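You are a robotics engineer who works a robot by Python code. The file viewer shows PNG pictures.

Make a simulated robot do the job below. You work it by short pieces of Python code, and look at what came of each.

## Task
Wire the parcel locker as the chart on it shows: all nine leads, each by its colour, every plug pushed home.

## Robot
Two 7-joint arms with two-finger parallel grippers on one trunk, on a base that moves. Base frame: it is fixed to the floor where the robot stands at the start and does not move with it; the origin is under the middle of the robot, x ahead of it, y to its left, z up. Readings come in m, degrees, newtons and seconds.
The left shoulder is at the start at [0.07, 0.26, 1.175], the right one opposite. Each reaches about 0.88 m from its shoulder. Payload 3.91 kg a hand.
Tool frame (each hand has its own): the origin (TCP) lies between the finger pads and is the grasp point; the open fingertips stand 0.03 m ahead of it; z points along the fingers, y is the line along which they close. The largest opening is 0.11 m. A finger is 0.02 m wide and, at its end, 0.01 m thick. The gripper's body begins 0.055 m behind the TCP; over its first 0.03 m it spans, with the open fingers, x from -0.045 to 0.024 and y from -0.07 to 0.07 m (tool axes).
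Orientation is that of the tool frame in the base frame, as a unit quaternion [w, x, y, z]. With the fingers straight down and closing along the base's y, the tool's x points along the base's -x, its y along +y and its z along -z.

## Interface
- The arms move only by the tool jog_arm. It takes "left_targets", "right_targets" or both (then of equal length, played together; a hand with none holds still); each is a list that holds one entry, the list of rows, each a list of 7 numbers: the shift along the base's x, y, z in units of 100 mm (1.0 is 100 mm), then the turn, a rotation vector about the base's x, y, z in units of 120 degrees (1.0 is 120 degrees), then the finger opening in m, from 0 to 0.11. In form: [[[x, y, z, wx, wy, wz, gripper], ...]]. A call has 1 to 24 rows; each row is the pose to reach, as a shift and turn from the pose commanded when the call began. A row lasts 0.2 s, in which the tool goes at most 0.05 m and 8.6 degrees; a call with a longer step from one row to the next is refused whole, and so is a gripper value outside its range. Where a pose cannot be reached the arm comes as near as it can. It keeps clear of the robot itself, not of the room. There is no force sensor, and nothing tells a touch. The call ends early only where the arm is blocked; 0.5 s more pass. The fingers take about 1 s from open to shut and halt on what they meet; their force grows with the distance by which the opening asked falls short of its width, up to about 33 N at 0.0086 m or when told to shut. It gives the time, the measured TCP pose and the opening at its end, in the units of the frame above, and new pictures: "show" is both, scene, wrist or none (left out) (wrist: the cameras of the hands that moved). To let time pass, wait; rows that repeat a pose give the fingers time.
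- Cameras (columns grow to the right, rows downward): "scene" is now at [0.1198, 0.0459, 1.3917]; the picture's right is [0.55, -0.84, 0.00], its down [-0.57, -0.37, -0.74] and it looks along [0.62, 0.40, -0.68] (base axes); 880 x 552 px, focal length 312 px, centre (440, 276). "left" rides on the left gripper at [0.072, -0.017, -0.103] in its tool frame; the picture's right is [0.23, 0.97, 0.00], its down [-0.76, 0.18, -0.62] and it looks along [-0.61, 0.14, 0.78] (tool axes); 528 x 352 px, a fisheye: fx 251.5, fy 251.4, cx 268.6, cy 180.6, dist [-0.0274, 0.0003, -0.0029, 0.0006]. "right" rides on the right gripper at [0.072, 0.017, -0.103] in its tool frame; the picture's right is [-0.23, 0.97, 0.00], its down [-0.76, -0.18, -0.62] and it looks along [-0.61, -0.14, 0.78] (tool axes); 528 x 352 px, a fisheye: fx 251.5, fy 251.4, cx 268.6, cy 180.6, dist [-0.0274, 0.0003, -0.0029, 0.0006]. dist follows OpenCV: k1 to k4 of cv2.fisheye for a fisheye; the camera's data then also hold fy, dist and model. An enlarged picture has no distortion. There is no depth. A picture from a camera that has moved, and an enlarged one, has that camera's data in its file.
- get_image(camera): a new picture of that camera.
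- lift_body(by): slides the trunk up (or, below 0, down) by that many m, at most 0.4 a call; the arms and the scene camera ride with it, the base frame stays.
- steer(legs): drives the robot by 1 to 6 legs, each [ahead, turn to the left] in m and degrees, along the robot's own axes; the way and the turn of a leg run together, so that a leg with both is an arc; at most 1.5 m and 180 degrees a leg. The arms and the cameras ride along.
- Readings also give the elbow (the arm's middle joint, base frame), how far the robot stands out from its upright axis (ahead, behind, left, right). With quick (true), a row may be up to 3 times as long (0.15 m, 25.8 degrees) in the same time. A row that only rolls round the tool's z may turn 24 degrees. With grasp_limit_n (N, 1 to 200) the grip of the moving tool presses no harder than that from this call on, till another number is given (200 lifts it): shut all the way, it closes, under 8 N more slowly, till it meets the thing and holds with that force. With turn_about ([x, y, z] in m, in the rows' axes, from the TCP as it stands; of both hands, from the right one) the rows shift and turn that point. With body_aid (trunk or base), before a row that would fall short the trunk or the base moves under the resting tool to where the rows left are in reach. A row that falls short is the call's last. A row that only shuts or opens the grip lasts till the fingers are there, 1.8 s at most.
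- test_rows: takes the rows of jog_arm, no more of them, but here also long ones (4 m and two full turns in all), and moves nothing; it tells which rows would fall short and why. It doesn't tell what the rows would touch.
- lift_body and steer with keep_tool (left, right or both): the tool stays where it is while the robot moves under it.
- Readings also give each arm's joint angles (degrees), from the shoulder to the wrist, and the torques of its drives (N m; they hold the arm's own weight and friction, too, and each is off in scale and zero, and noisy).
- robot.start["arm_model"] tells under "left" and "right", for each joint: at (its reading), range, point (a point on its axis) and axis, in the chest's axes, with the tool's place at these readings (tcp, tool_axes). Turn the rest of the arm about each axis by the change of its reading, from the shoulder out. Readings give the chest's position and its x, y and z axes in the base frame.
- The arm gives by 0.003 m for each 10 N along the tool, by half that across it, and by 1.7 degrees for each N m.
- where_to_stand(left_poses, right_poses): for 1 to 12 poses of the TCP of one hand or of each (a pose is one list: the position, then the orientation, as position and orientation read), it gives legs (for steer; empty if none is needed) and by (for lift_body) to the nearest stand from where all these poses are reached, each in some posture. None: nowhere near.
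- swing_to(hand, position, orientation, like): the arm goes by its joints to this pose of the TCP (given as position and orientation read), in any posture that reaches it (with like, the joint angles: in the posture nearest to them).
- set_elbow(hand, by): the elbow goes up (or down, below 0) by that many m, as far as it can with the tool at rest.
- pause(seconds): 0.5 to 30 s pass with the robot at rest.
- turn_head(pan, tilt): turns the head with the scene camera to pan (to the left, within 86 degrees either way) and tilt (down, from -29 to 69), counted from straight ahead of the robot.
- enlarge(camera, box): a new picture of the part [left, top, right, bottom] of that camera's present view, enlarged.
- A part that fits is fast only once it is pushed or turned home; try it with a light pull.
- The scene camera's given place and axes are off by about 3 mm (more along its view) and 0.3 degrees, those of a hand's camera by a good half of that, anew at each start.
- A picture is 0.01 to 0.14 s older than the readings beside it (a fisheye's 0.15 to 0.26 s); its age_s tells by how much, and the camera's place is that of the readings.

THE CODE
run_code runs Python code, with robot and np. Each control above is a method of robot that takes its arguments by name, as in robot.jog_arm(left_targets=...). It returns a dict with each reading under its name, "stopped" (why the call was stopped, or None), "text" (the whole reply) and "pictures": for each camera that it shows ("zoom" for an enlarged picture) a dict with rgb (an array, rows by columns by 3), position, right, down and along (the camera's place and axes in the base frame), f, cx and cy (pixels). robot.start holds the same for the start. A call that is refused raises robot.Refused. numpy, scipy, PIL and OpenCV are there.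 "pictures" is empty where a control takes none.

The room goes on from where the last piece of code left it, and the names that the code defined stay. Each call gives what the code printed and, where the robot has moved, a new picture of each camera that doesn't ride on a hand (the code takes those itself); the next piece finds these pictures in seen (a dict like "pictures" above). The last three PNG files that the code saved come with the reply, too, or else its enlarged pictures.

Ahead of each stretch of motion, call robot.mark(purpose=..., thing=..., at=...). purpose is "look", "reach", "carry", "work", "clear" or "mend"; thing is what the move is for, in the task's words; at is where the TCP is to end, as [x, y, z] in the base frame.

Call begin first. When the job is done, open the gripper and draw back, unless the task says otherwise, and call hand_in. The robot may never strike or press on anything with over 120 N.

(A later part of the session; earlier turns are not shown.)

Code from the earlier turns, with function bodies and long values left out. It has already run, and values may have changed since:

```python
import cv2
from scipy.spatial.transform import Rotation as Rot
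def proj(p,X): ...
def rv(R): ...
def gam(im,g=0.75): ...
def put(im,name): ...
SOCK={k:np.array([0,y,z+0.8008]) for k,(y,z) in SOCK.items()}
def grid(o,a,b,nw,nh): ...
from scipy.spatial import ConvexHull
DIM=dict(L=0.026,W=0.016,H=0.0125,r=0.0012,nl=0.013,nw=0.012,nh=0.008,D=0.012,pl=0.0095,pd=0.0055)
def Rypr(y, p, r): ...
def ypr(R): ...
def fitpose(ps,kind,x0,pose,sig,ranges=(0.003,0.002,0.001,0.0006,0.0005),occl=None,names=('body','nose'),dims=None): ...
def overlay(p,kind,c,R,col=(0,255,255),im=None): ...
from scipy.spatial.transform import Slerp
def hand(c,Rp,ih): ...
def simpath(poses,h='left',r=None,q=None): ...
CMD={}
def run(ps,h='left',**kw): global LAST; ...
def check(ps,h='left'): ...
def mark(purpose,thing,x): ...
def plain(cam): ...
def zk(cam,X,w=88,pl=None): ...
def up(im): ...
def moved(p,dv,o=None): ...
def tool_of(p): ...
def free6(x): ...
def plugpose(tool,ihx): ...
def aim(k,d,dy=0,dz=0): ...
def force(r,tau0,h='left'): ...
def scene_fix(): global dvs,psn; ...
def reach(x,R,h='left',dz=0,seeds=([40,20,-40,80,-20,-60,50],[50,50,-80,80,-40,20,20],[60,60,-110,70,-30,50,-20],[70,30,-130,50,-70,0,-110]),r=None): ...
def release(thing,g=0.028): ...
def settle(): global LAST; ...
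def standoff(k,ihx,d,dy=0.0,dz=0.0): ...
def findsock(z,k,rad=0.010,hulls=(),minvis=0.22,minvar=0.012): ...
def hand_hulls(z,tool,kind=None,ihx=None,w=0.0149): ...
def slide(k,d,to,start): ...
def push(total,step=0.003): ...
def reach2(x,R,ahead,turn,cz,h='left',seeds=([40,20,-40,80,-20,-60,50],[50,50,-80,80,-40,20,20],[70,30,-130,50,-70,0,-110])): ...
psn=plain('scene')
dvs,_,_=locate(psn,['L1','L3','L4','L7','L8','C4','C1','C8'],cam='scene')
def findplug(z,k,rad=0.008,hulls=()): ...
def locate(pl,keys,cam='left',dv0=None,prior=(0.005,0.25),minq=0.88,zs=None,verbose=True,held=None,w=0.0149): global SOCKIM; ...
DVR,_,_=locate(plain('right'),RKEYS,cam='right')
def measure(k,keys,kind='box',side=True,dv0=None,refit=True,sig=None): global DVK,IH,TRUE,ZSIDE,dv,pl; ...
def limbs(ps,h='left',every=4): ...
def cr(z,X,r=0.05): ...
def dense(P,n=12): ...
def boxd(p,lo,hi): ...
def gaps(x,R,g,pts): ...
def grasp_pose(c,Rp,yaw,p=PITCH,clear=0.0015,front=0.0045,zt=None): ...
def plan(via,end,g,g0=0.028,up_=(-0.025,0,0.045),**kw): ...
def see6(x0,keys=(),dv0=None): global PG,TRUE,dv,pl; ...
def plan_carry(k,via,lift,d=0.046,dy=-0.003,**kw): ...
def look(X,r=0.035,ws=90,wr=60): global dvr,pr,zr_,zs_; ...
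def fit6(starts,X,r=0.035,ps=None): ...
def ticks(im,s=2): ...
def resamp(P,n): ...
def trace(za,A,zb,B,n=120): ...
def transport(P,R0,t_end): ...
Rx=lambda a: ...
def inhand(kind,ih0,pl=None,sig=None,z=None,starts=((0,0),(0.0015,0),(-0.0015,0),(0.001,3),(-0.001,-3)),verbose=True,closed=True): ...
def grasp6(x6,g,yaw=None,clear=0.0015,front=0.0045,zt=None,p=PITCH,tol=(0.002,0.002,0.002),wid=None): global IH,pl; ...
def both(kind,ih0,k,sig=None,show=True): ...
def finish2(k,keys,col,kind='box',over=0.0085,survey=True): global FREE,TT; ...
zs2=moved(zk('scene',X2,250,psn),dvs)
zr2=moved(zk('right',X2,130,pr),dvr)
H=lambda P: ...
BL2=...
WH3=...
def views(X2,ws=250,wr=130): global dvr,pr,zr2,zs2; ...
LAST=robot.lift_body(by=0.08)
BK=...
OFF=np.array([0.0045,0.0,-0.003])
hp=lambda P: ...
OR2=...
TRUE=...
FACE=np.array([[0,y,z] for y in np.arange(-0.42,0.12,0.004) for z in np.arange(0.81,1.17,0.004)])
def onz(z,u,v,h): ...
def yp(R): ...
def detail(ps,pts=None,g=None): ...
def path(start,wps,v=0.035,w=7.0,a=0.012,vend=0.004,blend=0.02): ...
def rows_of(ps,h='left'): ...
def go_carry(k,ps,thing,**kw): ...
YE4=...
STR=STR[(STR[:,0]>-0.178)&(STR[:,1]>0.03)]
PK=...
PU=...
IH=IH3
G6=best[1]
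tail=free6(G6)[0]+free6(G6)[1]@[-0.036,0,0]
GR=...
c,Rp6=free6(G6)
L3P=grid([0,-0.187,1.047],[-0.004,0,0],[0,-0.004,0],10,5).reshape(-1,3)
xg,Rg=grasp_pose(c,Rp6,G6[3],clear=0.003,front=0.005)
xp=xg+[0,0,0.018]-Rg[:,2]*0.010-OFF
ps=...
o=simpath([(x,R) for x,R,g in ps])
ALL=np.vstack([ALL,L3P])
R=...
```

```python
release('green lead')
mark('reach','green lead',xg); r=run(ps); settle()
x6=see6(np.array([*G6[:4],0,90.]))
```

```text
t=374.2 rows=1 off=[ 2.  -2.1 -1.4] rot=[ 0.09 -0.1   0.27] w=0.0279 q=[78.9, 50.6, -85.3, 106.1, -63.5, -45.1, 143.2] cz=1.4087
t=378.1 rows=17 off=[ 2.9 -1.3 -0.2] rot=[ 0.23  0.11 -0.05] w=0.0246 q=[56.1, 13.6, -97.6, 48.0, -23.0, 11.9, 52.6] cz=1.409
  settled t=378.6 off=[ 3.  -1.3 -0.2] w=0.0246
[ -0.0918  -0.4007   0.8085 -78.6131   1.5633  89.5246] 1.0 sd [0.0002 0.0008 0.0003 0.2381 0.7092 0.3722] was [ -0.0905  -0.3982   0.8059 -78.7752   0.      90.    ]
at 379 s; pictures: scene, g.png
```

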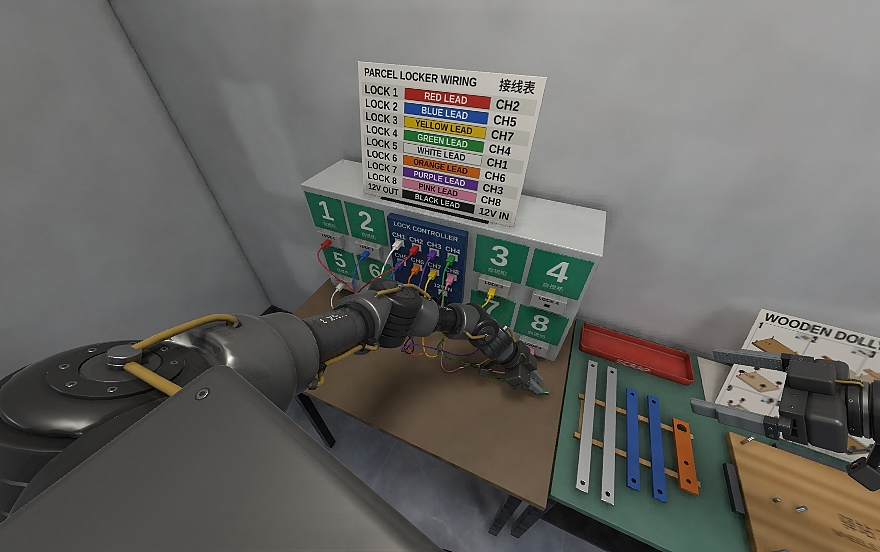

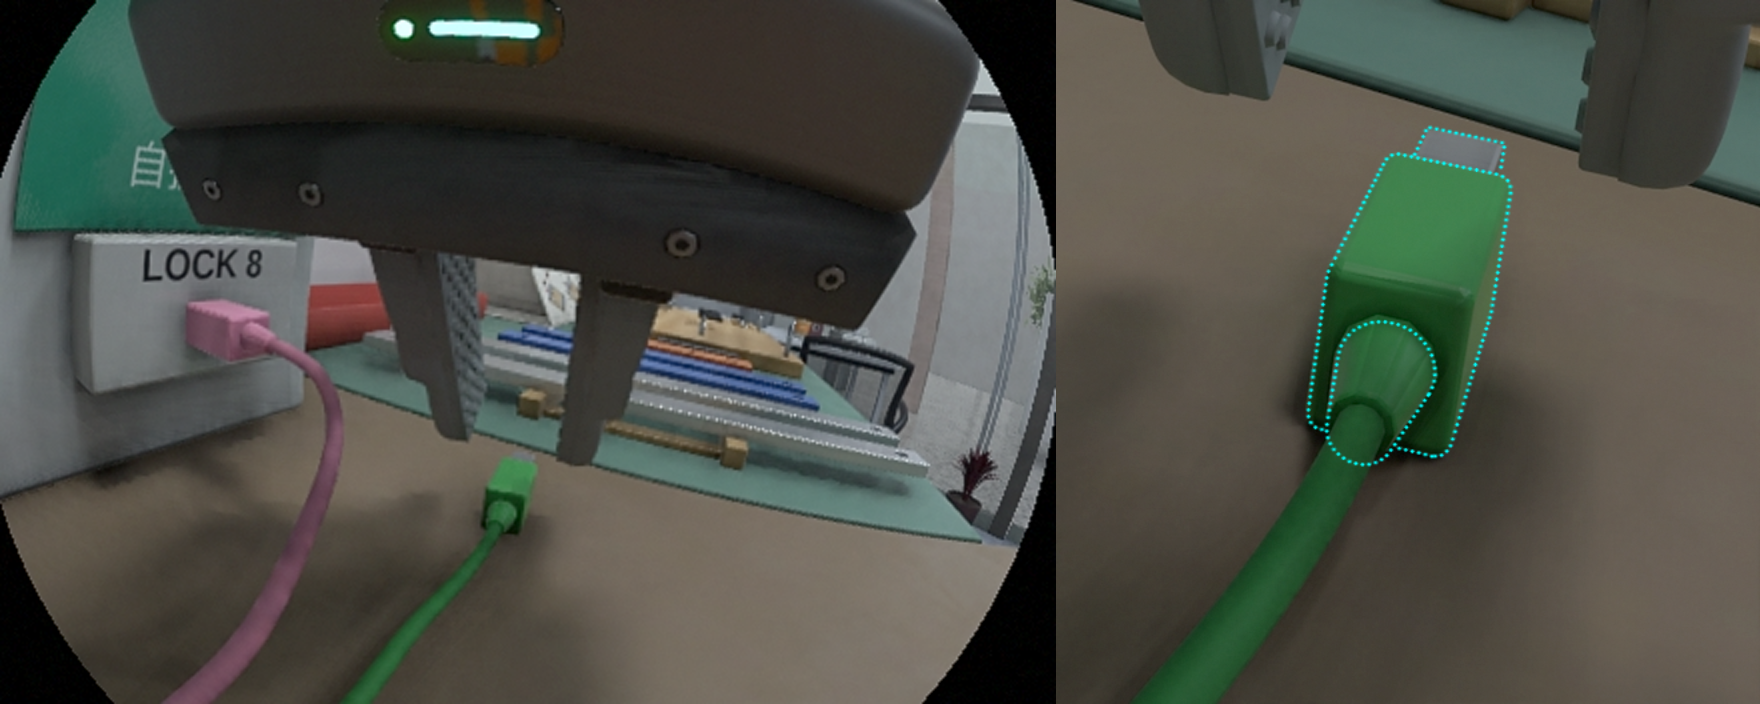

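```python
x6b=x6.copy(); x6b[4]=0.4; x6b[2]-=0.0003
ok=grasp6(x6b,0.024,clear=0.003,front=0.005,zt=x6b[2]-0.008); print(ok,IH)
```

```text
move mm [  1.   -6.3 -26.2]
t=379.8 rows=4 off=[ 2.6 -1.  -2.2] rot=[ 0.09  0.02 -0.13] w=0.0246 q=[53.6, 8.8, -98.5, 37.5, -20.9, 17.0, 50.4] cz=1.409
  settled t=380.3 off=[ 2.9 -0.7 -2.1] w=0.0246
  in hand: d mm [ 0.13  1.06 -1.28] ypr [-0.62 -0.2   0.06] q 0.93 sd [0.6  0.18 0.07] [0.28 0.22 0.37] others [0.93, 0.92, 0.9]
t=380.8 rows=1 off=[ 3.  -1.  -2.1] rot=[ 0.1  -0.13 -0.07] w=0.0119 q=[53.6, 8.8, -98.5, 37.4, -20.9, 17.0, 50.4] cz=1.409
  settled t=381.3 off=[ 2.9 -1.  -2.1] w=0.0119
  in hand: d mm [ 0.04  0.01 -0.12] ypr [-0.55 -0.22  0.23] q 0.75 sd [0.36 0.12 0.12] [0.26 0.27 0.33] others [0.74, 0.74]
True (array([-0.0089, -0.0002,  0.0389]), array([[-0.7414, -0.6711, -0.0002],
       [ 0.0039, -0.0039, -1.    ],
       [ 0.6711, -0.7414,  0.0055]]))
at 381 s; pictures: scene, h.png
```

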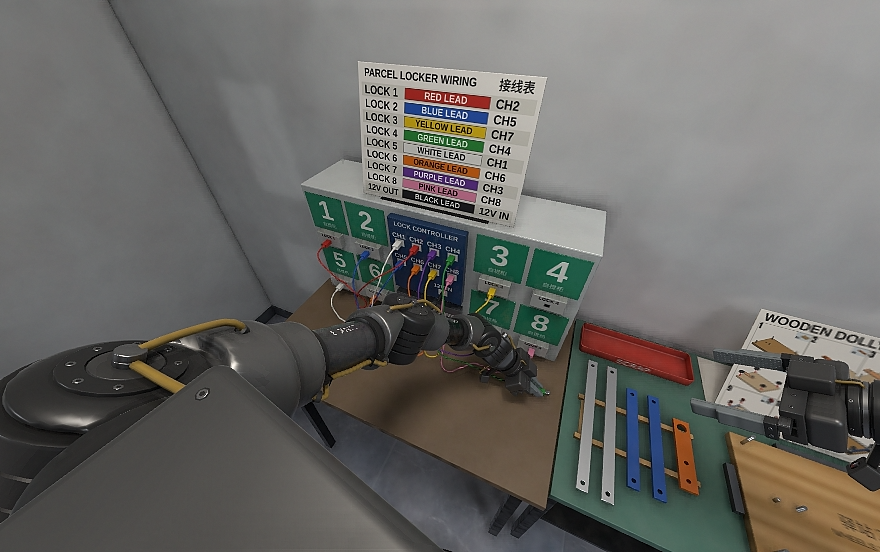

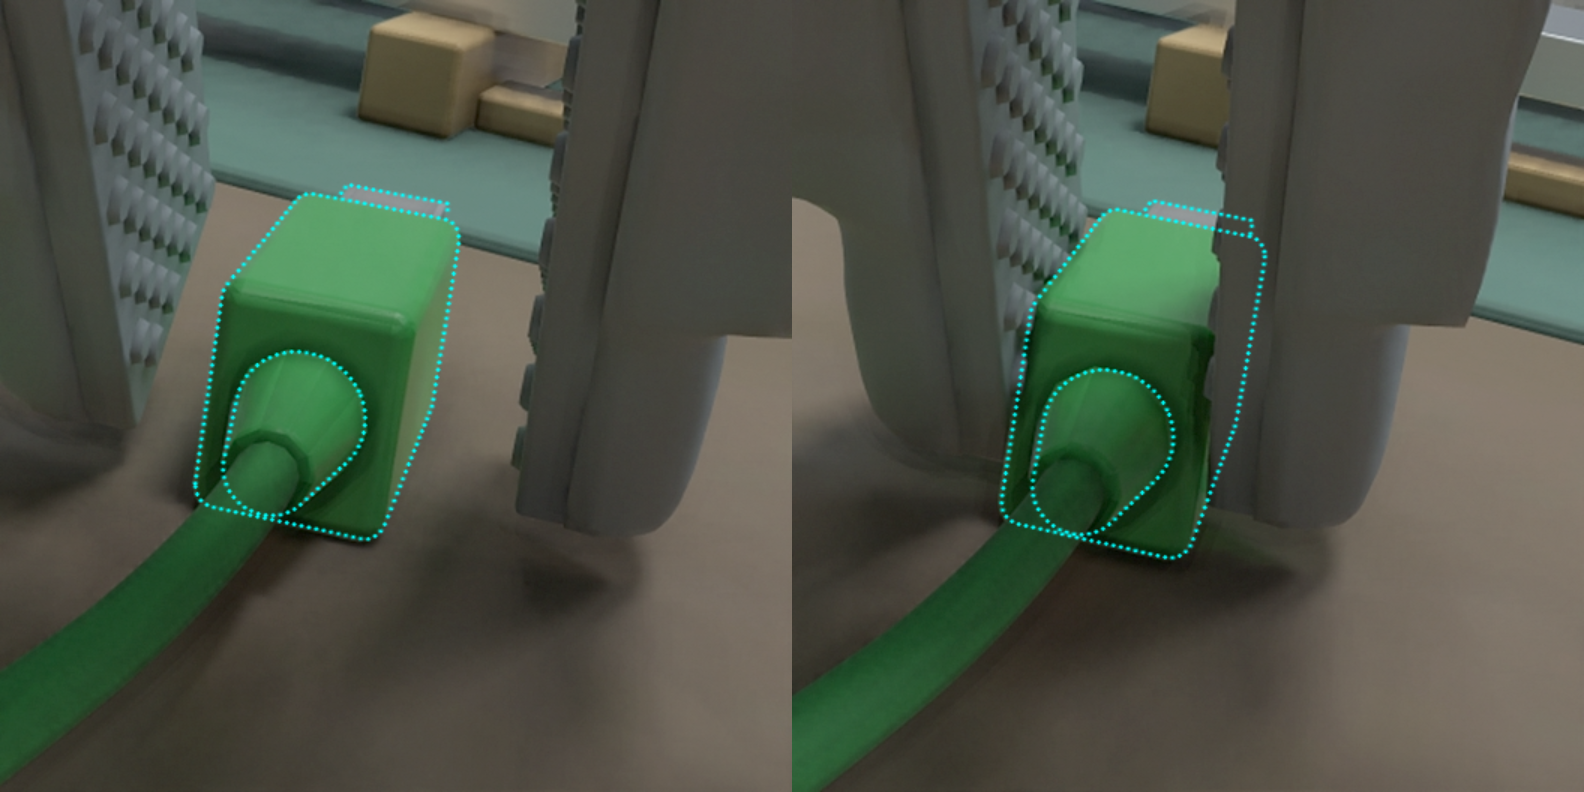

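```python
xs_,Rs_=standoff('L4',IH,0.046,0.0,0.003); x0,R0_,_=CMD['left']
S=Slerp([0,1],Rot.from_matrix([R0_,Rs_])); print(np.degrees(np.linalg.norm(rv(Rs_@R0_.T))),xs_)
wps=[(x0+[-0.012,-0.002,0.035],R0_,0.0),(np.array([-0.14,-0.35,0.96]),S(0.45).as_matrix(),0.0),(np.array([-0.125,-0.318,1.04]),S(0.92).as_matrix(),0.0),(xs_,Rs_,0.0)]
ps=path(CMD['left'],wps,blend=0.025,v=0.04,w=8.0); check(ps); limbs(ps)
AL2=np.vstack([PK,PU,YE4,L3P,GR[:70]])
o=simpath([(x,R) for x,R,g in ps])
for (x,R,g),(q,e,m) in zip(ps,o):
    c_,Rr=plugpose((x+OFF,R),IH); print(x.round(3),ypr(Rr).round(),q.round(),round(m),gaps(x+OFF,R,0.013,AL2),'face',min(gaps(x+OFF,R,0.013,FACE).values()))
```

```text
113.66998274268566 [-0.0832 -0.3122  1.0464]
rows 19 max err 0.0 min margin 34 end q [ 18.  22. -36.  87.  -5.   3. 118.]
every row is in reach
shoulder [-0.6  -0.07  1.41] elbow end [-0.45  0.03  1.08] max x -0.3 wrist end [-0.21 -0.17  1.05] max x -0.13
[-0.104 -0.367  0.84 ] [-78.   0.  90.] [ 53.  11. -92.  42. -25.  13.  46.] 34 {'finger': 20, 'rail': 21, 'body': 25, 'cam': 31} face 44
[-0.111 -0.367  0.858] [-78.   0.  90.] [ 51.  14. -85.  50. -30.   6.  43.] 37 {'finger': 32, 'rail': 39, 'body': 28, 'cam': 48} face 50
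[-0.116 -0.366  0.876] [-76.   3.  87.] [ 50.  17. -81.  56. -31.   5.  46.] 40 {'finger': 43, 'rail': 53, 'body': 31, 'cam': 64} face 53
[-0.12  -0.364  0.891] [-71.   6.  81.] [ 49.  20. -79.  60. -29.   6.  52.] 43 {'finger': 51, 'rail': 59, 'body': 29, 'cam': 77} face 55
[-0.124 -0.361  0.905] [-66.  10.  75.] [ 47.  23. -76.  64. -28.   8.  58.] 46 {'finger': 60, 'rail': 65, 'body': 29, 'cam': 91} face 57
[-0.128 -0.358  0.92 ] [-60.  12.  69.] [ 44.  25. -73.  68. -26.   9.  64.] 48 {'finger': 71, 'rail': 71, 'body': 32, 'cam': 101} face 61
[-0.133 -0.355  0.934] [-55.  15.  63.] [ 42.  27. -70.  71. -24.   9.  70.] 50 {'finger': 82, 'rail': 79, 'body': 38, 'cam': 105} face 66
[-0.137 -0.352  0.949] [-49.  16.  56.] [ 39.  28. -67.  75. -21.   9.  75.] 51 {'finger': 95, 'rail': 88, 'body': 45, 'cam': 111} face 73
[-0.139 -0.349  0.962] [-42.  17.  49.] [ 36.  29. -63.  78. -19.   9.  81.] 52 {'finger': 107, 'rail': 84, 'body': 52, 'cam': 118} face 79
[-0.137 -0.344  0.974] [-36.  17.  42.] [ 33.  30. -60.  80. -17.  10.  86.] 53 {'finger': 116, 'rail': 77, 'body': 55, 'cam': 122} face 82
[-0.135 -0.339  0.986] [-30.  16.  35.] [ 30.  30. -57.  82. -14.  10.  91.] 53 {'finger': 124, 'rail': 72, 'body': 58, 'cam': 127} face 86
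[-0.133 -0.335  0.998] [-24.  15.  28.] [ 27.  30. -53.  84. -12.   9.  96.] 53 {'finger': 119, 'rail': 68, 'body': 62, 'cam': 132} face 91
[-0.131 -0.33   1.01 ] [-18.  12.  21.] [ 24.  29. -50.  87. -10.   8. 101.] 52 {'finger': 116, 'rail': 66, 'body': 67, 'cam': 138} face 96
[-0.128 -0.325  1.022] [-12.  10.  15.] [ 21.  28. -46.  89.  -7.   7. 106.] 51 {'finger': 114, 'rail': 66, 'body': 71, 'cam': 144} face 95
[-0.126 -0.321  1.034] [-8.  7.  9.] [ 18.  27. -43.  91.  -5.   4. 110.] 50 {'finger': 113, 'rail': 68, 'body': 75, 'cam': 149} face 93
[-0.116 -0.317  1.041] [-4.  4.  5.] [ 17.  26. -41.  91.  -4.   3. 114.] 49 {'finger': 107, 'rail': 66, 'body': 70, 'cam': 146} face 83
[-0.098 -0.314  1.044] [-2.  2.  2.] [ 18.  24. -38.  89.  -5.   3. 116.] 47 {'finger': 97, 'rail': 58, 'body': 59, 'cam': 136} face 66
[-0.087 -0.313  1.046] [-0.  0.  1.] [ 18.  23. -37.  88.  -5.   3. 118.] 46 {'finger': 91, 'rail': 51, 'body': 51, 'cam': 129} face 55
[-0.083 -0.312  1.046] [ 0. -0.  0.] [ 18.  22. -36.  87.  -5.   3. 118.] 45 {'finger': 89, 'rail': 49, 'body': 49, 'cam': 126} face 51
at 381 s; pictures: scene
```

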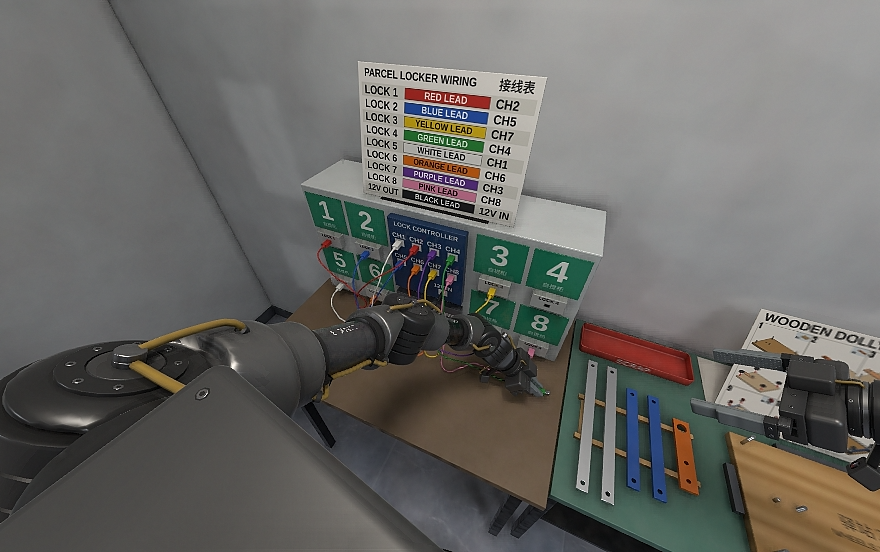

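```python
go_carry('L4',ps,'green lead')
RKEYS=['L7','L8','C4','C8','L3']
IH2=measure('L4',['L4','L8','L7','L3'],sig=(0.0003,0.002,0.0006,2,0.3,0.3)); IH3=both('box',IH2,'L4')
```

```text
t=385.6 rows=19 off=[ 2.6 -1.8 -1.9] rot=[ 0.28  0.32 -0.13] w=0.0119 q=[23.4, 26.8, -48.8, 86.7, 4.7, 3.3, 125.3] cz=1.4067
  settled t=386.1 off=[ 2.3 -2.  -1.9] w=0.0119
  in hand: d mm [ 0.02 -0.06  0.02] ypr [-0.07  0.31  0.23] q 0.84 sd [0.27 0.1  0.14] [0.2  0.36 0.26] others [0.75]
  skip L8 0.57
  loc mm [-0.78 -2.57 -1.91] deg [ 0.    0.02 -0.02] sd [4.85 1.44 1.  ] [0.25 0.25 0.25]
  res {'L4': [0.0, 0.0, 0.9]}
true-cmd [ 3.54 -3.21 -4.04] [ 0.28  0.17 -0.1 ]
PLUG - SOCKET mm [-46.98  -3.32   1.76] ypr [-0.17  0.13  0.51] torques [17.55, 3.14, 4.05, 9.47, 0.96, 0.93, -0.03]
  starts [(0.57, -3.9), (0.59, -0.1), (0.55, 2.3)]
  both: d mm [-0.08  0.09  0.22] [0.05 0.4  0.1 ] sd [0.1  0.09 0.11] PLUG - SOCKET mm [-47.06  -3.23   1.99] ypr [-0.12  0.54  0.61]
at 386 s; pictures: scene, a.png, m.png
```

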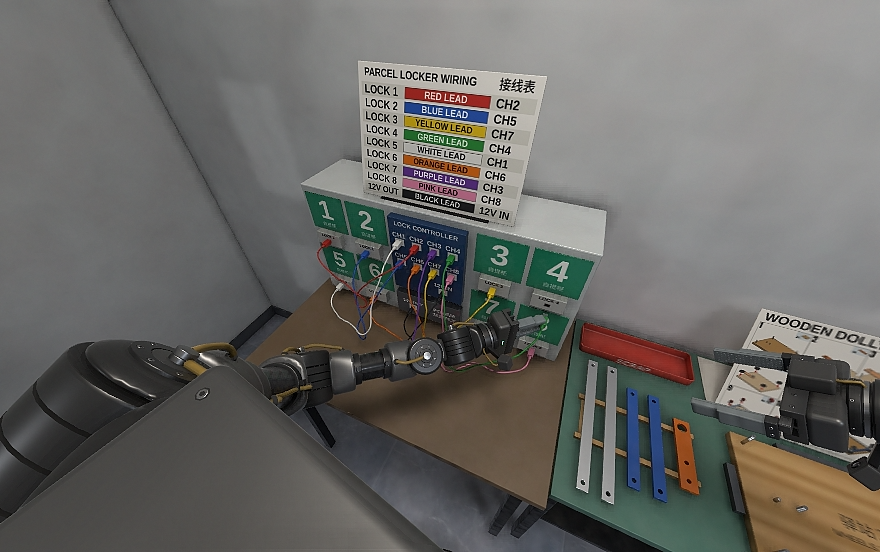

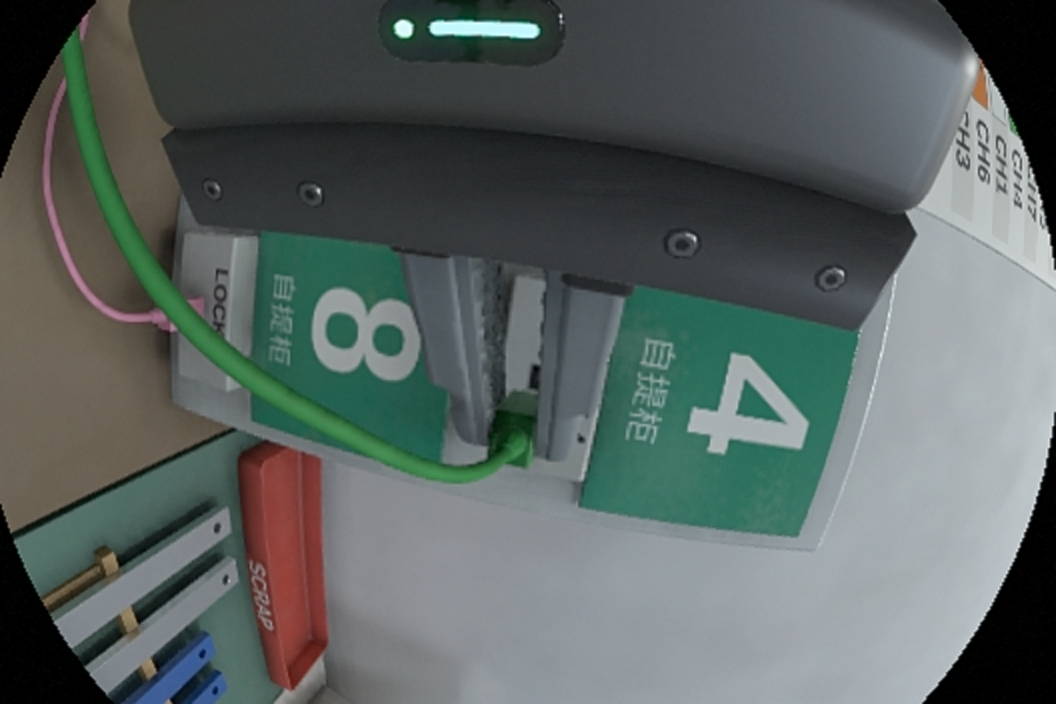

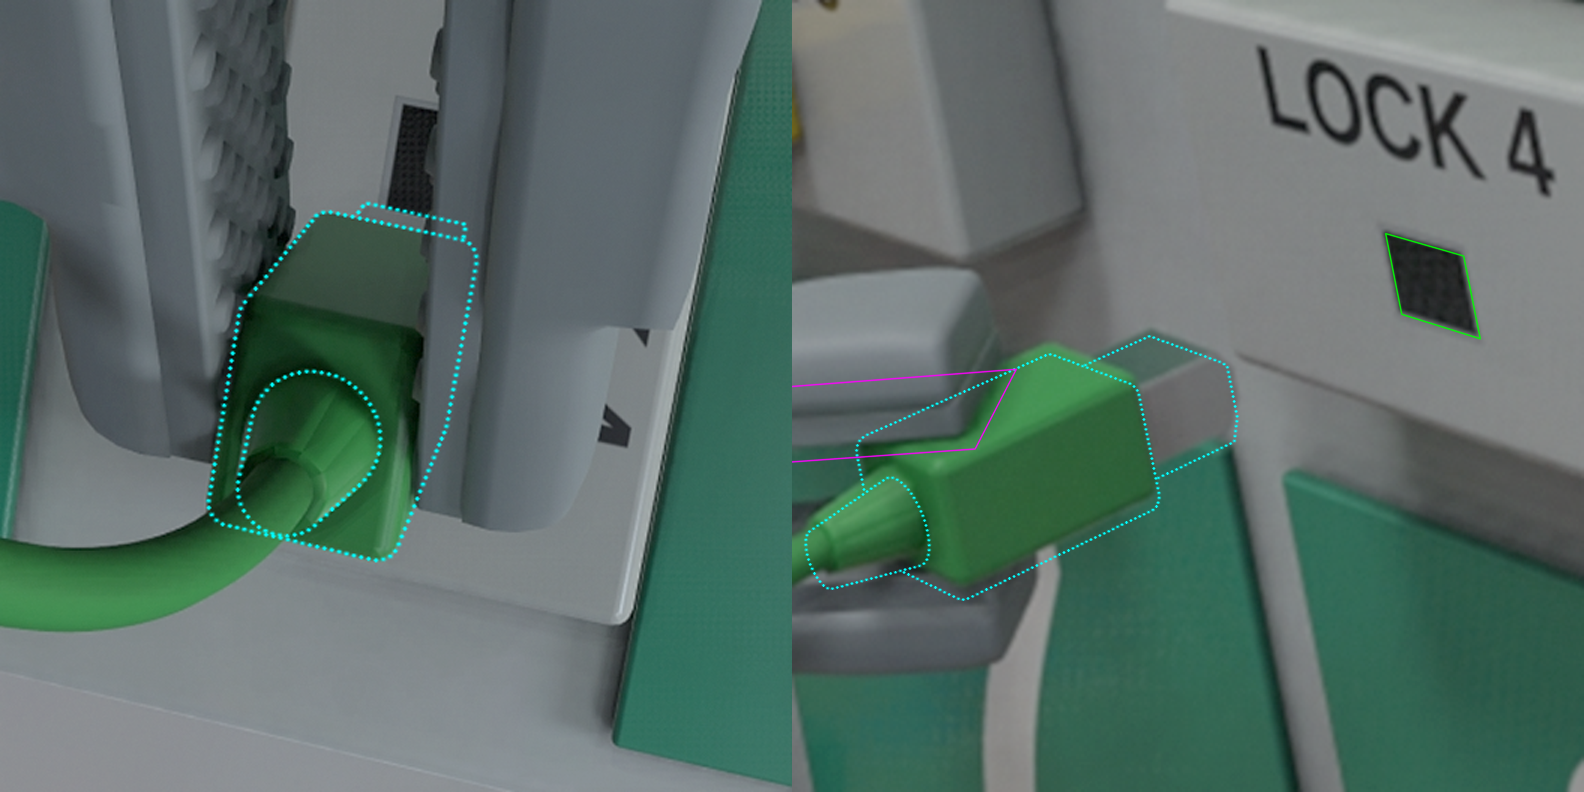

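```python
X=SOCK['L4']+[-0.035,0,0]
scene_fix(); zs_=moved(zk('scene',X,80,psn),dvs); pr=plain('right'); dvr,_,_=locate(pr,RKEYS+['L4'],cam='right',verbose=True,dv0=DVR); zr_=moved(zk('right',X,80,pr),dvr)
for n,z_ in (('scene',zs_),('right',zr_)):
    Xs,mx,im=findsock(z_,'L4',rad=0.004); print(n,((Xs-SOCK['L4'])*1000).round(2),mx)
put(np.hstack([cv2.resize(i,(792,792)) for i in (gam(cr(zs_,X,0.05)['rgb']),up(gam(cr(zr_,X,0.05)['rgb'])))]),'k.png')
```

```text
  loc mm [ 0.94  0.14 -1.29] deg [0.1  0.08 0.02] sd [1.64 1.08 1.31] [0.11 0.14 0.13]
  res {'L7': [0.28, -0.07, 1.0], 'L8': [-0.42, 0.17, 0.97], 'C4': [0.19, -0.09, 0.91], 'C8': [-0.64, 0.07, 0.91], 'L3': [0.31, -0.12, 1.0], 'L4': [0.06, 0.03, 0.99]}
scene [ 0.    0.01 -0.07] 0.9940234422683716
right [0.   0.16 0.1 ] 0.9927838444709778
at 386 s; pictures: k.png
```

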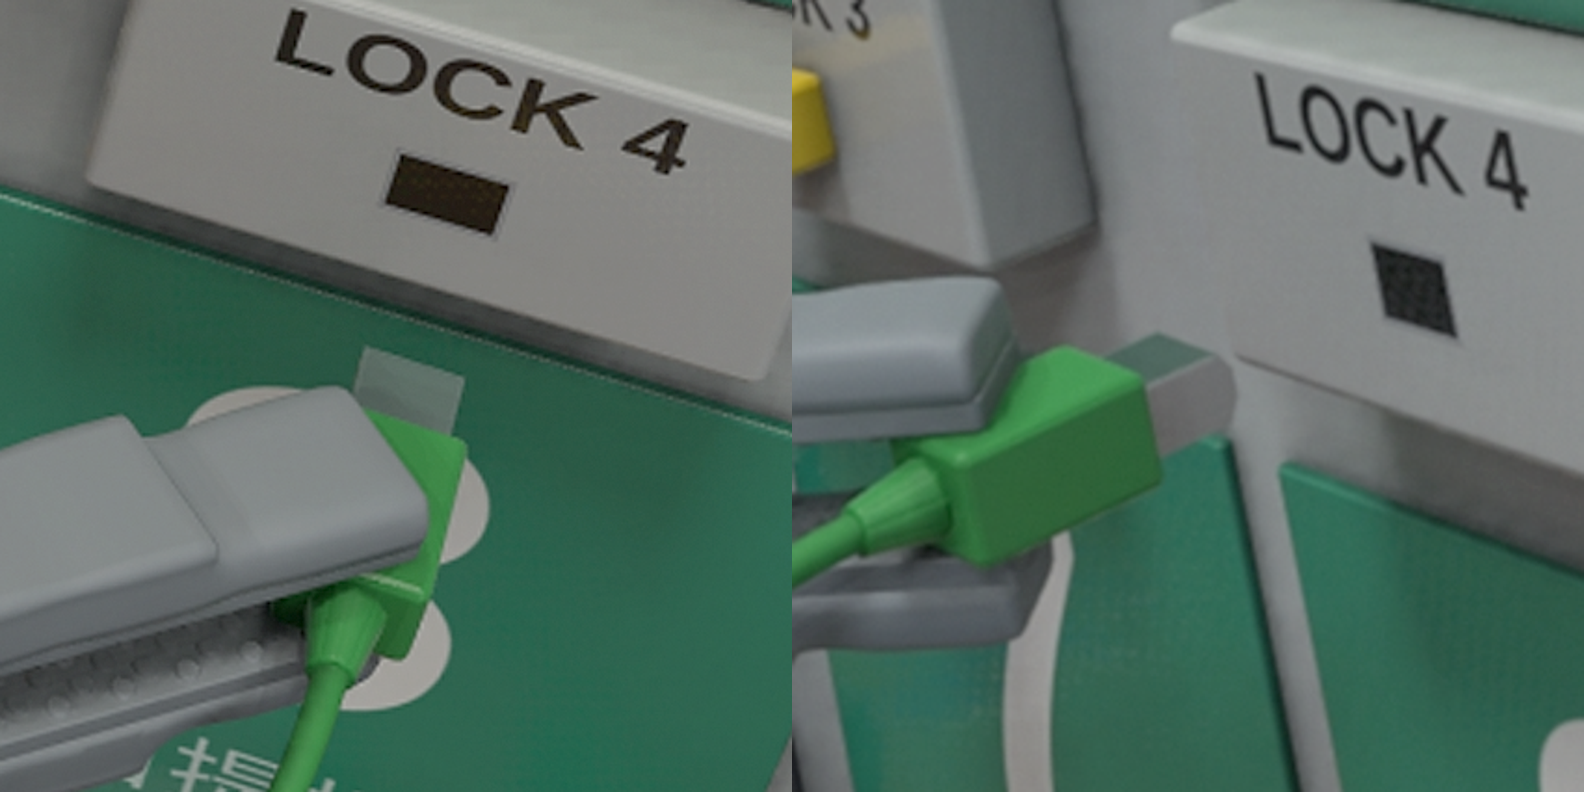

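```python
def outside(k,c0,R0,ih,ranges=(0.003,0.002,0.001,0.0006,0.0005),X=None,fresh=True):
    """plug against the socket from the head and the side camera"""
    global zs_,zr_,pr,dvr
    X=(c0+SOCK[k])/2-[0.012,0,0] if X is None else X
    if fresh:
        scene_fix(); zs_=moved(zk('scene',X,80,psn),dvs); pr=plain('right'); dvr,_,_=locate(pr,RKEYS+[k],cam='right',verbose=False,dv0=DVR); zr_=moved(zk('right',X,80,pr),dvr)
    xt,Rt=hand(c0,R0,ih); w=LAST['left_gripper_width']
    def oc(p):
        s=np.sign((p['position']-xt)@Rt[:,1])
        return [ConvexHull(proj(p,xt+np.array([[a*0.0112,s*(w/2+b),c] for a in(-1,1) for b in(0,0.011) for c in(-0.03,0.031)])@Rt.T))]
    x,q,sd=fitpose([zs_,zr_],'box',[*c0,*ypr(R0)],free6,[0.005,0.005,0.005,0.7,0.7,0.7],ranges=ranges,occl=oc)
    print('outside: PLUG - SOCKET mm',((x[:3]-SOCK[k])*1000).round(2),x[3:].round(2),'q',round(q,2),'sd',(sd[:3]*1000).round(2))
    put(np.hstack([cv2.resize(i,(792,792)) for i in (overlay(cr(zs_,X,0.04),'box',*free6(x)),up(overlay(cr(zr_,X,0.04),'box',*free6(x))))]),'f.png')
    return x
IH=IH2
cn,Rn=plugpose((CMD['left'][0]+[0.005,0.0005,-0.004],TRUE[1]),IH); print((cn-SOCK['L4'])*1000)
xo=outside('L4',cn,Rn,IH,fresh=False)
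```

```text
[-45.5198   0.381    1.8062]
outside: PLUG - SOCKET mm [-45.19  -0.51   1.44] [-0.71 -0.39  0.26] q 0.87 sd [0.09 0.06 0.08]
at 386 s; pictures: f.png
```

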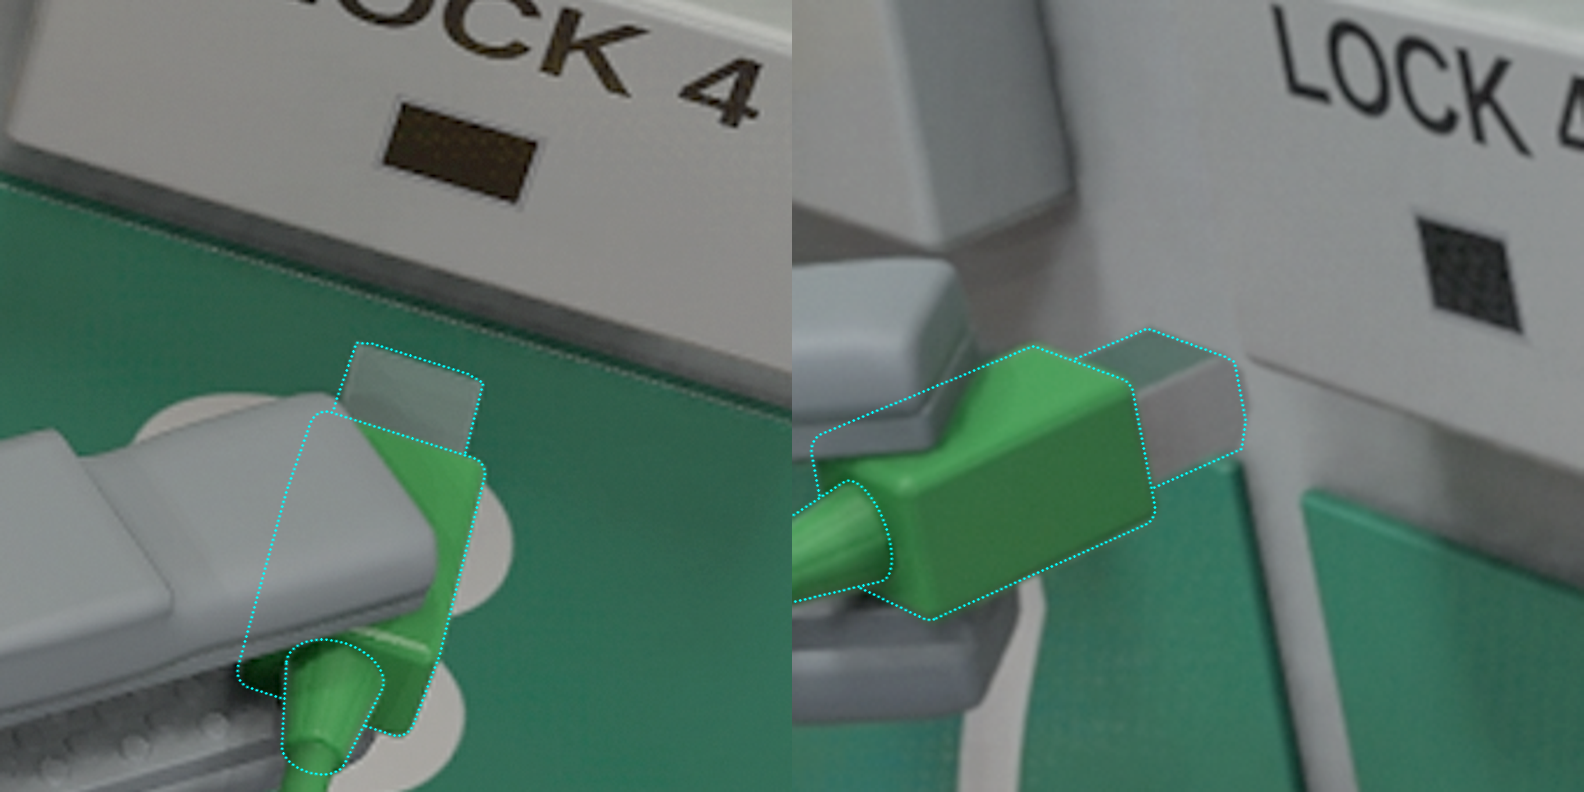

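```python
TRUE=hand(xo[:3],Rypr(-0.5,-0.15,0.35),IH); print('true-cmd',((TRUE[0]-CMD['left'][0])*1000).round(2))
k='L4'; gap=DIM['nl']+0.003
mark('work','green lead',standoff(k,IH,0)[0])
xc,Rc=aim(k,gap); xm,_=aim(k,gap+0.012)
run(path(CMD['left'],[(xm,Rc,0.0),(xc,Rc,0.0)],v=0.012,a=0.007,vend=0.003,blend=0.004)); settle()
tau0=np.array(LAST['left_joint torques'])
xo=outside(k,SOCK[k]+[-gap,0,0],np.eye(3),IH,ranges=(0.002,0.001,0.0006,0.0005))
for n,z_ in (('scene',zs_),('right',zr_)):
    Xs,mx,im=findsock(z_,'L4',rad=0.004); print(n,((Xs-SOCK['L4'])*1000).round(2),mx)
pl=plain('left'); xt,Rt=tool_of(pl); put(up(gam(zk('left',xt+Rt@(IH[0]+IH[1]@[-0.005,0,0]),88,pl)['rgb'])),'n.png')
```

```text
true-cmd [ 5.46 -0.21 -4.27]
t=387.3 rows=5 off=[ 2.  -1.  -0.3] rot=[ 0.19  0.26 -0.2 ] w=0.0119 q=[26.3, 24.9, -48.0, 80.8, 3.2, 6.2, 126.2] cz=1.4067
  settled t=387.8 off=[ 2.  -0.9 -0.3] w=0.0119
outside: PLUG - SOCKET mm [-17.1   -0.19   1.84] [-0.1  -0.38 -0.11] q 0.82 sd [0.1  0.09 0.1 ]
scene [0.   0.19 0.42] 0.6518837213516235
right [0.   0.08 0.51] 0.6898207068443298
at 388 s; pictures: scene, f.png, n.png
```

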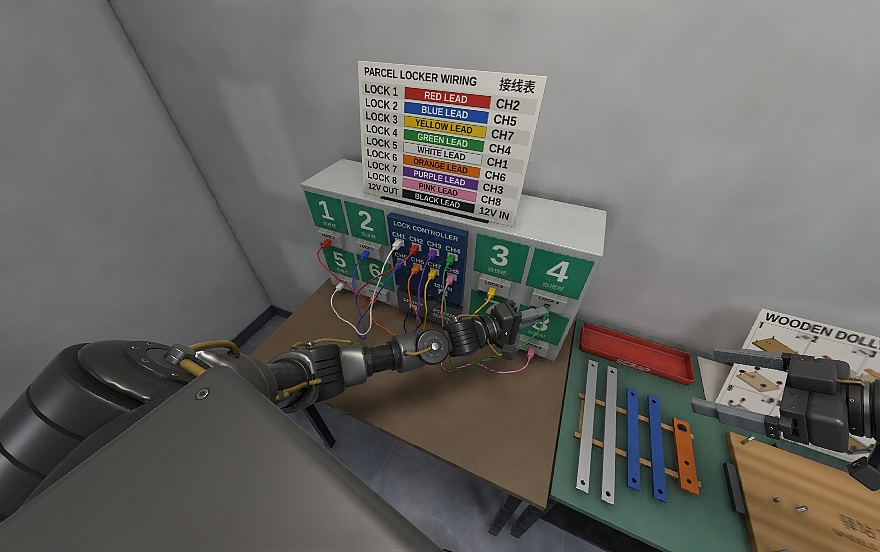

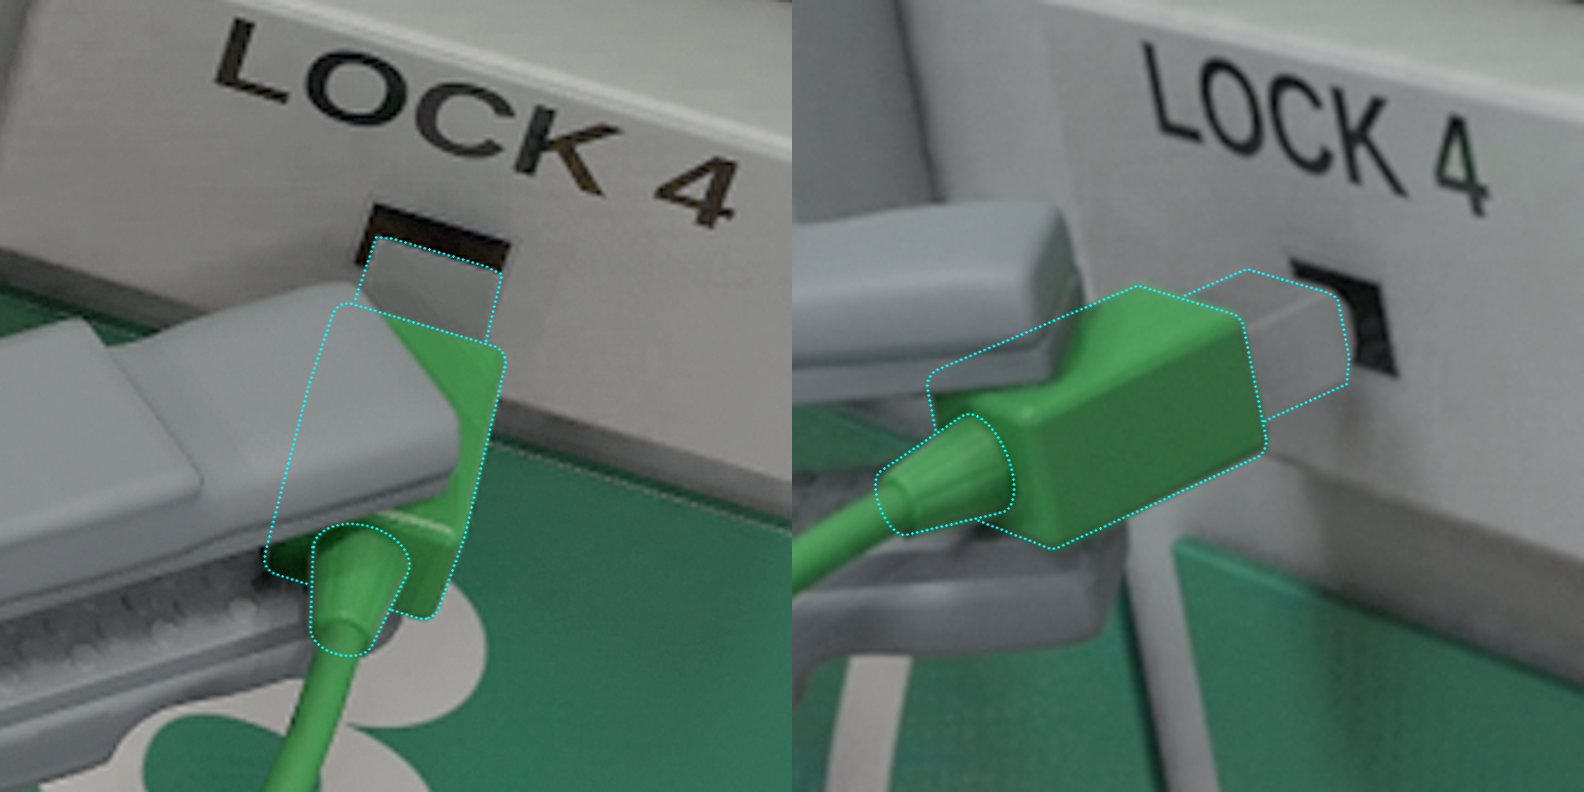

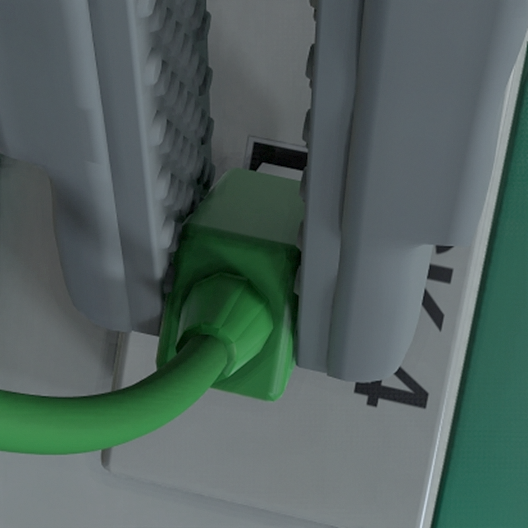

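```python
print(DIM)
hs=[]
for n,z_ in (('scene',zs_),('right',zr_)):
    hl=hand_hulls(z_,hand(*free6(xo),IH),'box',IH,LAST['left_gripper_width'])
    Xs,mx,im=findsock(z_,'L4',rad=0.003,hulls=hl,minvis=0.06,minvar=0.002); print(n,((Xs-SOCK['L4'])*1000).round(2),mx); hs.append(cv2.resize(im,(600,540)))
put(np.hstack(hs),'n.png')
```

```text
{'L': 0.026, 'W': 0.016, 'H': 0.013, 'r': 0.0015, 'nl': 0.013, 'nw': 0.0118, 'nh': 0.0084, 'D': 0.0117, 'pl': 0.0095, 'pd': 0.0055, 'rr': 0.0004, 'Lr': 0.026}
scene [ 0.    0.16 -0.04] 0.9838464260101318
right [0.  0.6 0.3] 0.9734044075012207
at 388 s; pictures: n.png
```

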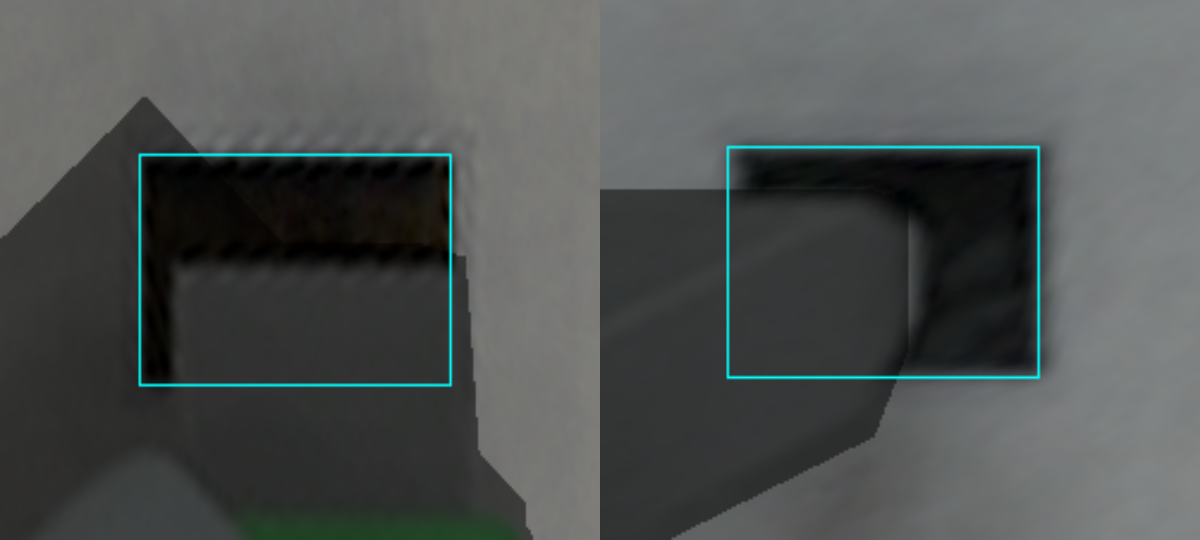

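```python
TRUE=hand(SOCK[k]+np.array([-16.9,-0.35,1.65])/1000,Rypr(-0.05,-0.15,-0.05),IH)
FREE=(TRUE[0]-CMD['left'][0])[0]; print(FREE)
slide(k,np.zeros(3),0.0085,0.0165); settle(); print('push N',force(LAST,tau0))
def outside2(k,c0):
    global zs_,zr_,pr,dvr
    X=SOCK[k]-[0.015,0,0]
    scene_fix(); zs_=moved(zk('scene',X,80,psn),dvs); pr=plain('right'); dvr,_,_=locate(pr,RKEYS,cam='right',verbose=False,dv0=DVR); zr_=moved(zk('right',X,80,pr),dvr)
    xt,Rt=hand(c0,np.eye(3),IH); w=LAST['left_gripper_width']
    def oc(p):
        s=np.sign((p['position']-xt)@Rt[:,1])
        return [ConvexHull(proj(p,xt+np.array([[a*0.0112,s*(w/2+b),c] for a in(-1,1) for b in(0,0.011) for c in(-0.03,0.031)])@Rt.T))]
    x,q,sd=fitpose([zs_,zr_],'box',[*c0,0,0,0],free6,[0.005,0.005,0.005,0.7,0.7,0.7],ranges=(0.002,0.001,0.0006,0.0005),occl=oc,names=('body',))
    print('outside: PLUG - SOCKET mm',((x[:3]-SOCK[k])*1000).round(2),x[3:].round(2),'q',round(q,2),'sd',(sd[:3]*1000).round(2))
    put(np.hstack([cv2.resize(i,(792,792)) for i in (overlay(cr(zs_,X,0.04),'box',*free6(x)),up(overlay(cr(zr_,X,0.04),'box',*free6(x))))]),'f.png')
    return x
SKEYS=['L3','L7','L8','C8','C4','C3']
xo=outside2(k,SOCK[k])
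```

```text
0.004582977051463731
t=390.0 rows=9 off=[-5.9 -1.6 -0. ] rot=[ 0.19  0.51 -0.87] w=0.0119 q=[28.9, 23.7, -47.6, 75.4, 1.1, 9.3, 126.9] cz=1.407
  settled t=390.5 off=[-5.9 -1.6 -0. ] w=0.0119
push N [19.8 -6.9 -3. ]
outside: PLUG - SOCKET mm [0.24 0.23 0.06] [-0.23  0.25 -0.01] q 0.85 sd [0.14 0.13 0.14]
at 391 s; pictures: scene, f.png
```

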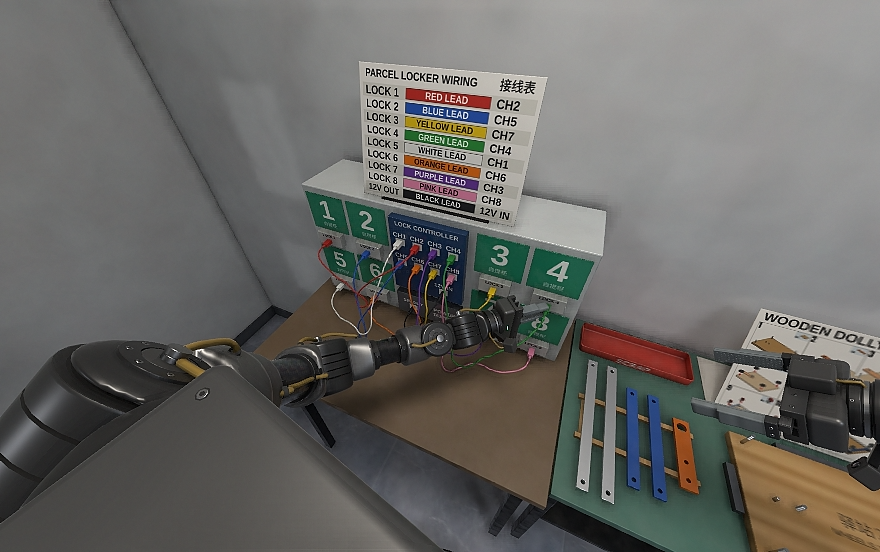

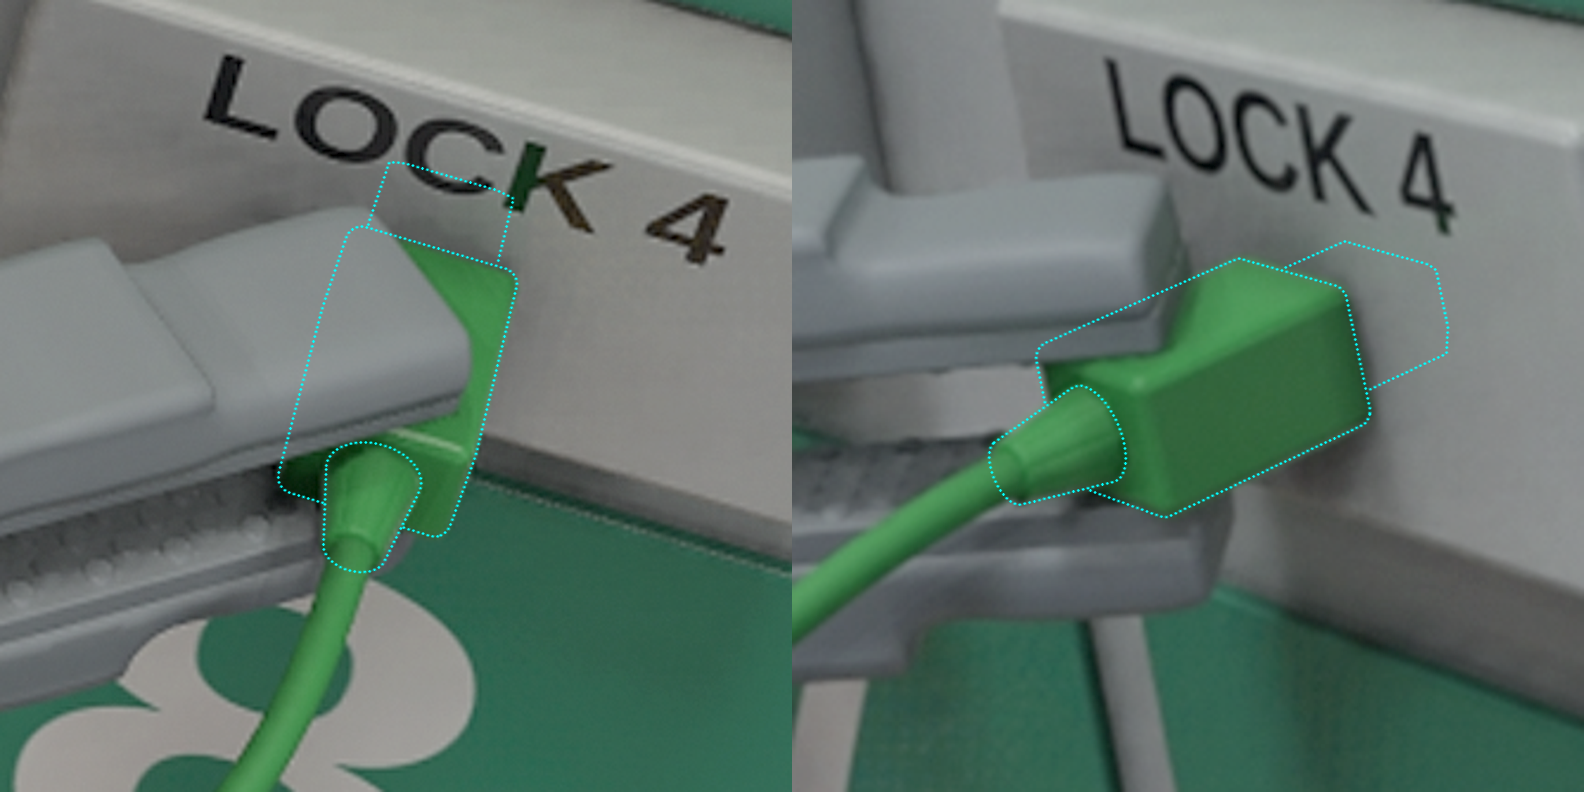

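```python
TRUE=hand(xo[:3],np.eye(3),IH)
lag=(TRUE[0]-CMD['left'][0])[0]-FREE; print(lag)
push(lag-0.004,0.0045)
xo2=outside2(k,SOCK[k]); print('moved in the pull mm',round((xo2[0]-xo[0])*1000,2))
```

```text
-0.008256476665147117
t=391.4 rows=3 off=[ 6.  -2.1 -0.3] rot=[ 0.25  0.61 -0.25] w=0.0119 q=[28.4, 24.2, -48.3, 77.4, 2.8, 7.5, 127.1] cz=1.4079
  settled t=391.9 off=[ 6.  -2.1 -0.3] w=0.0119
push N [-3.   0.4  1.5]
outside: PLUG - SOCKET mm [0.02 0.04 0.37] [ 0.34  0.08 -0.14] q 0.87 sd [0.13 0.13 0.13]
moved in the pull mm -0.22
at 392 s; pictures: scene, f.png
```

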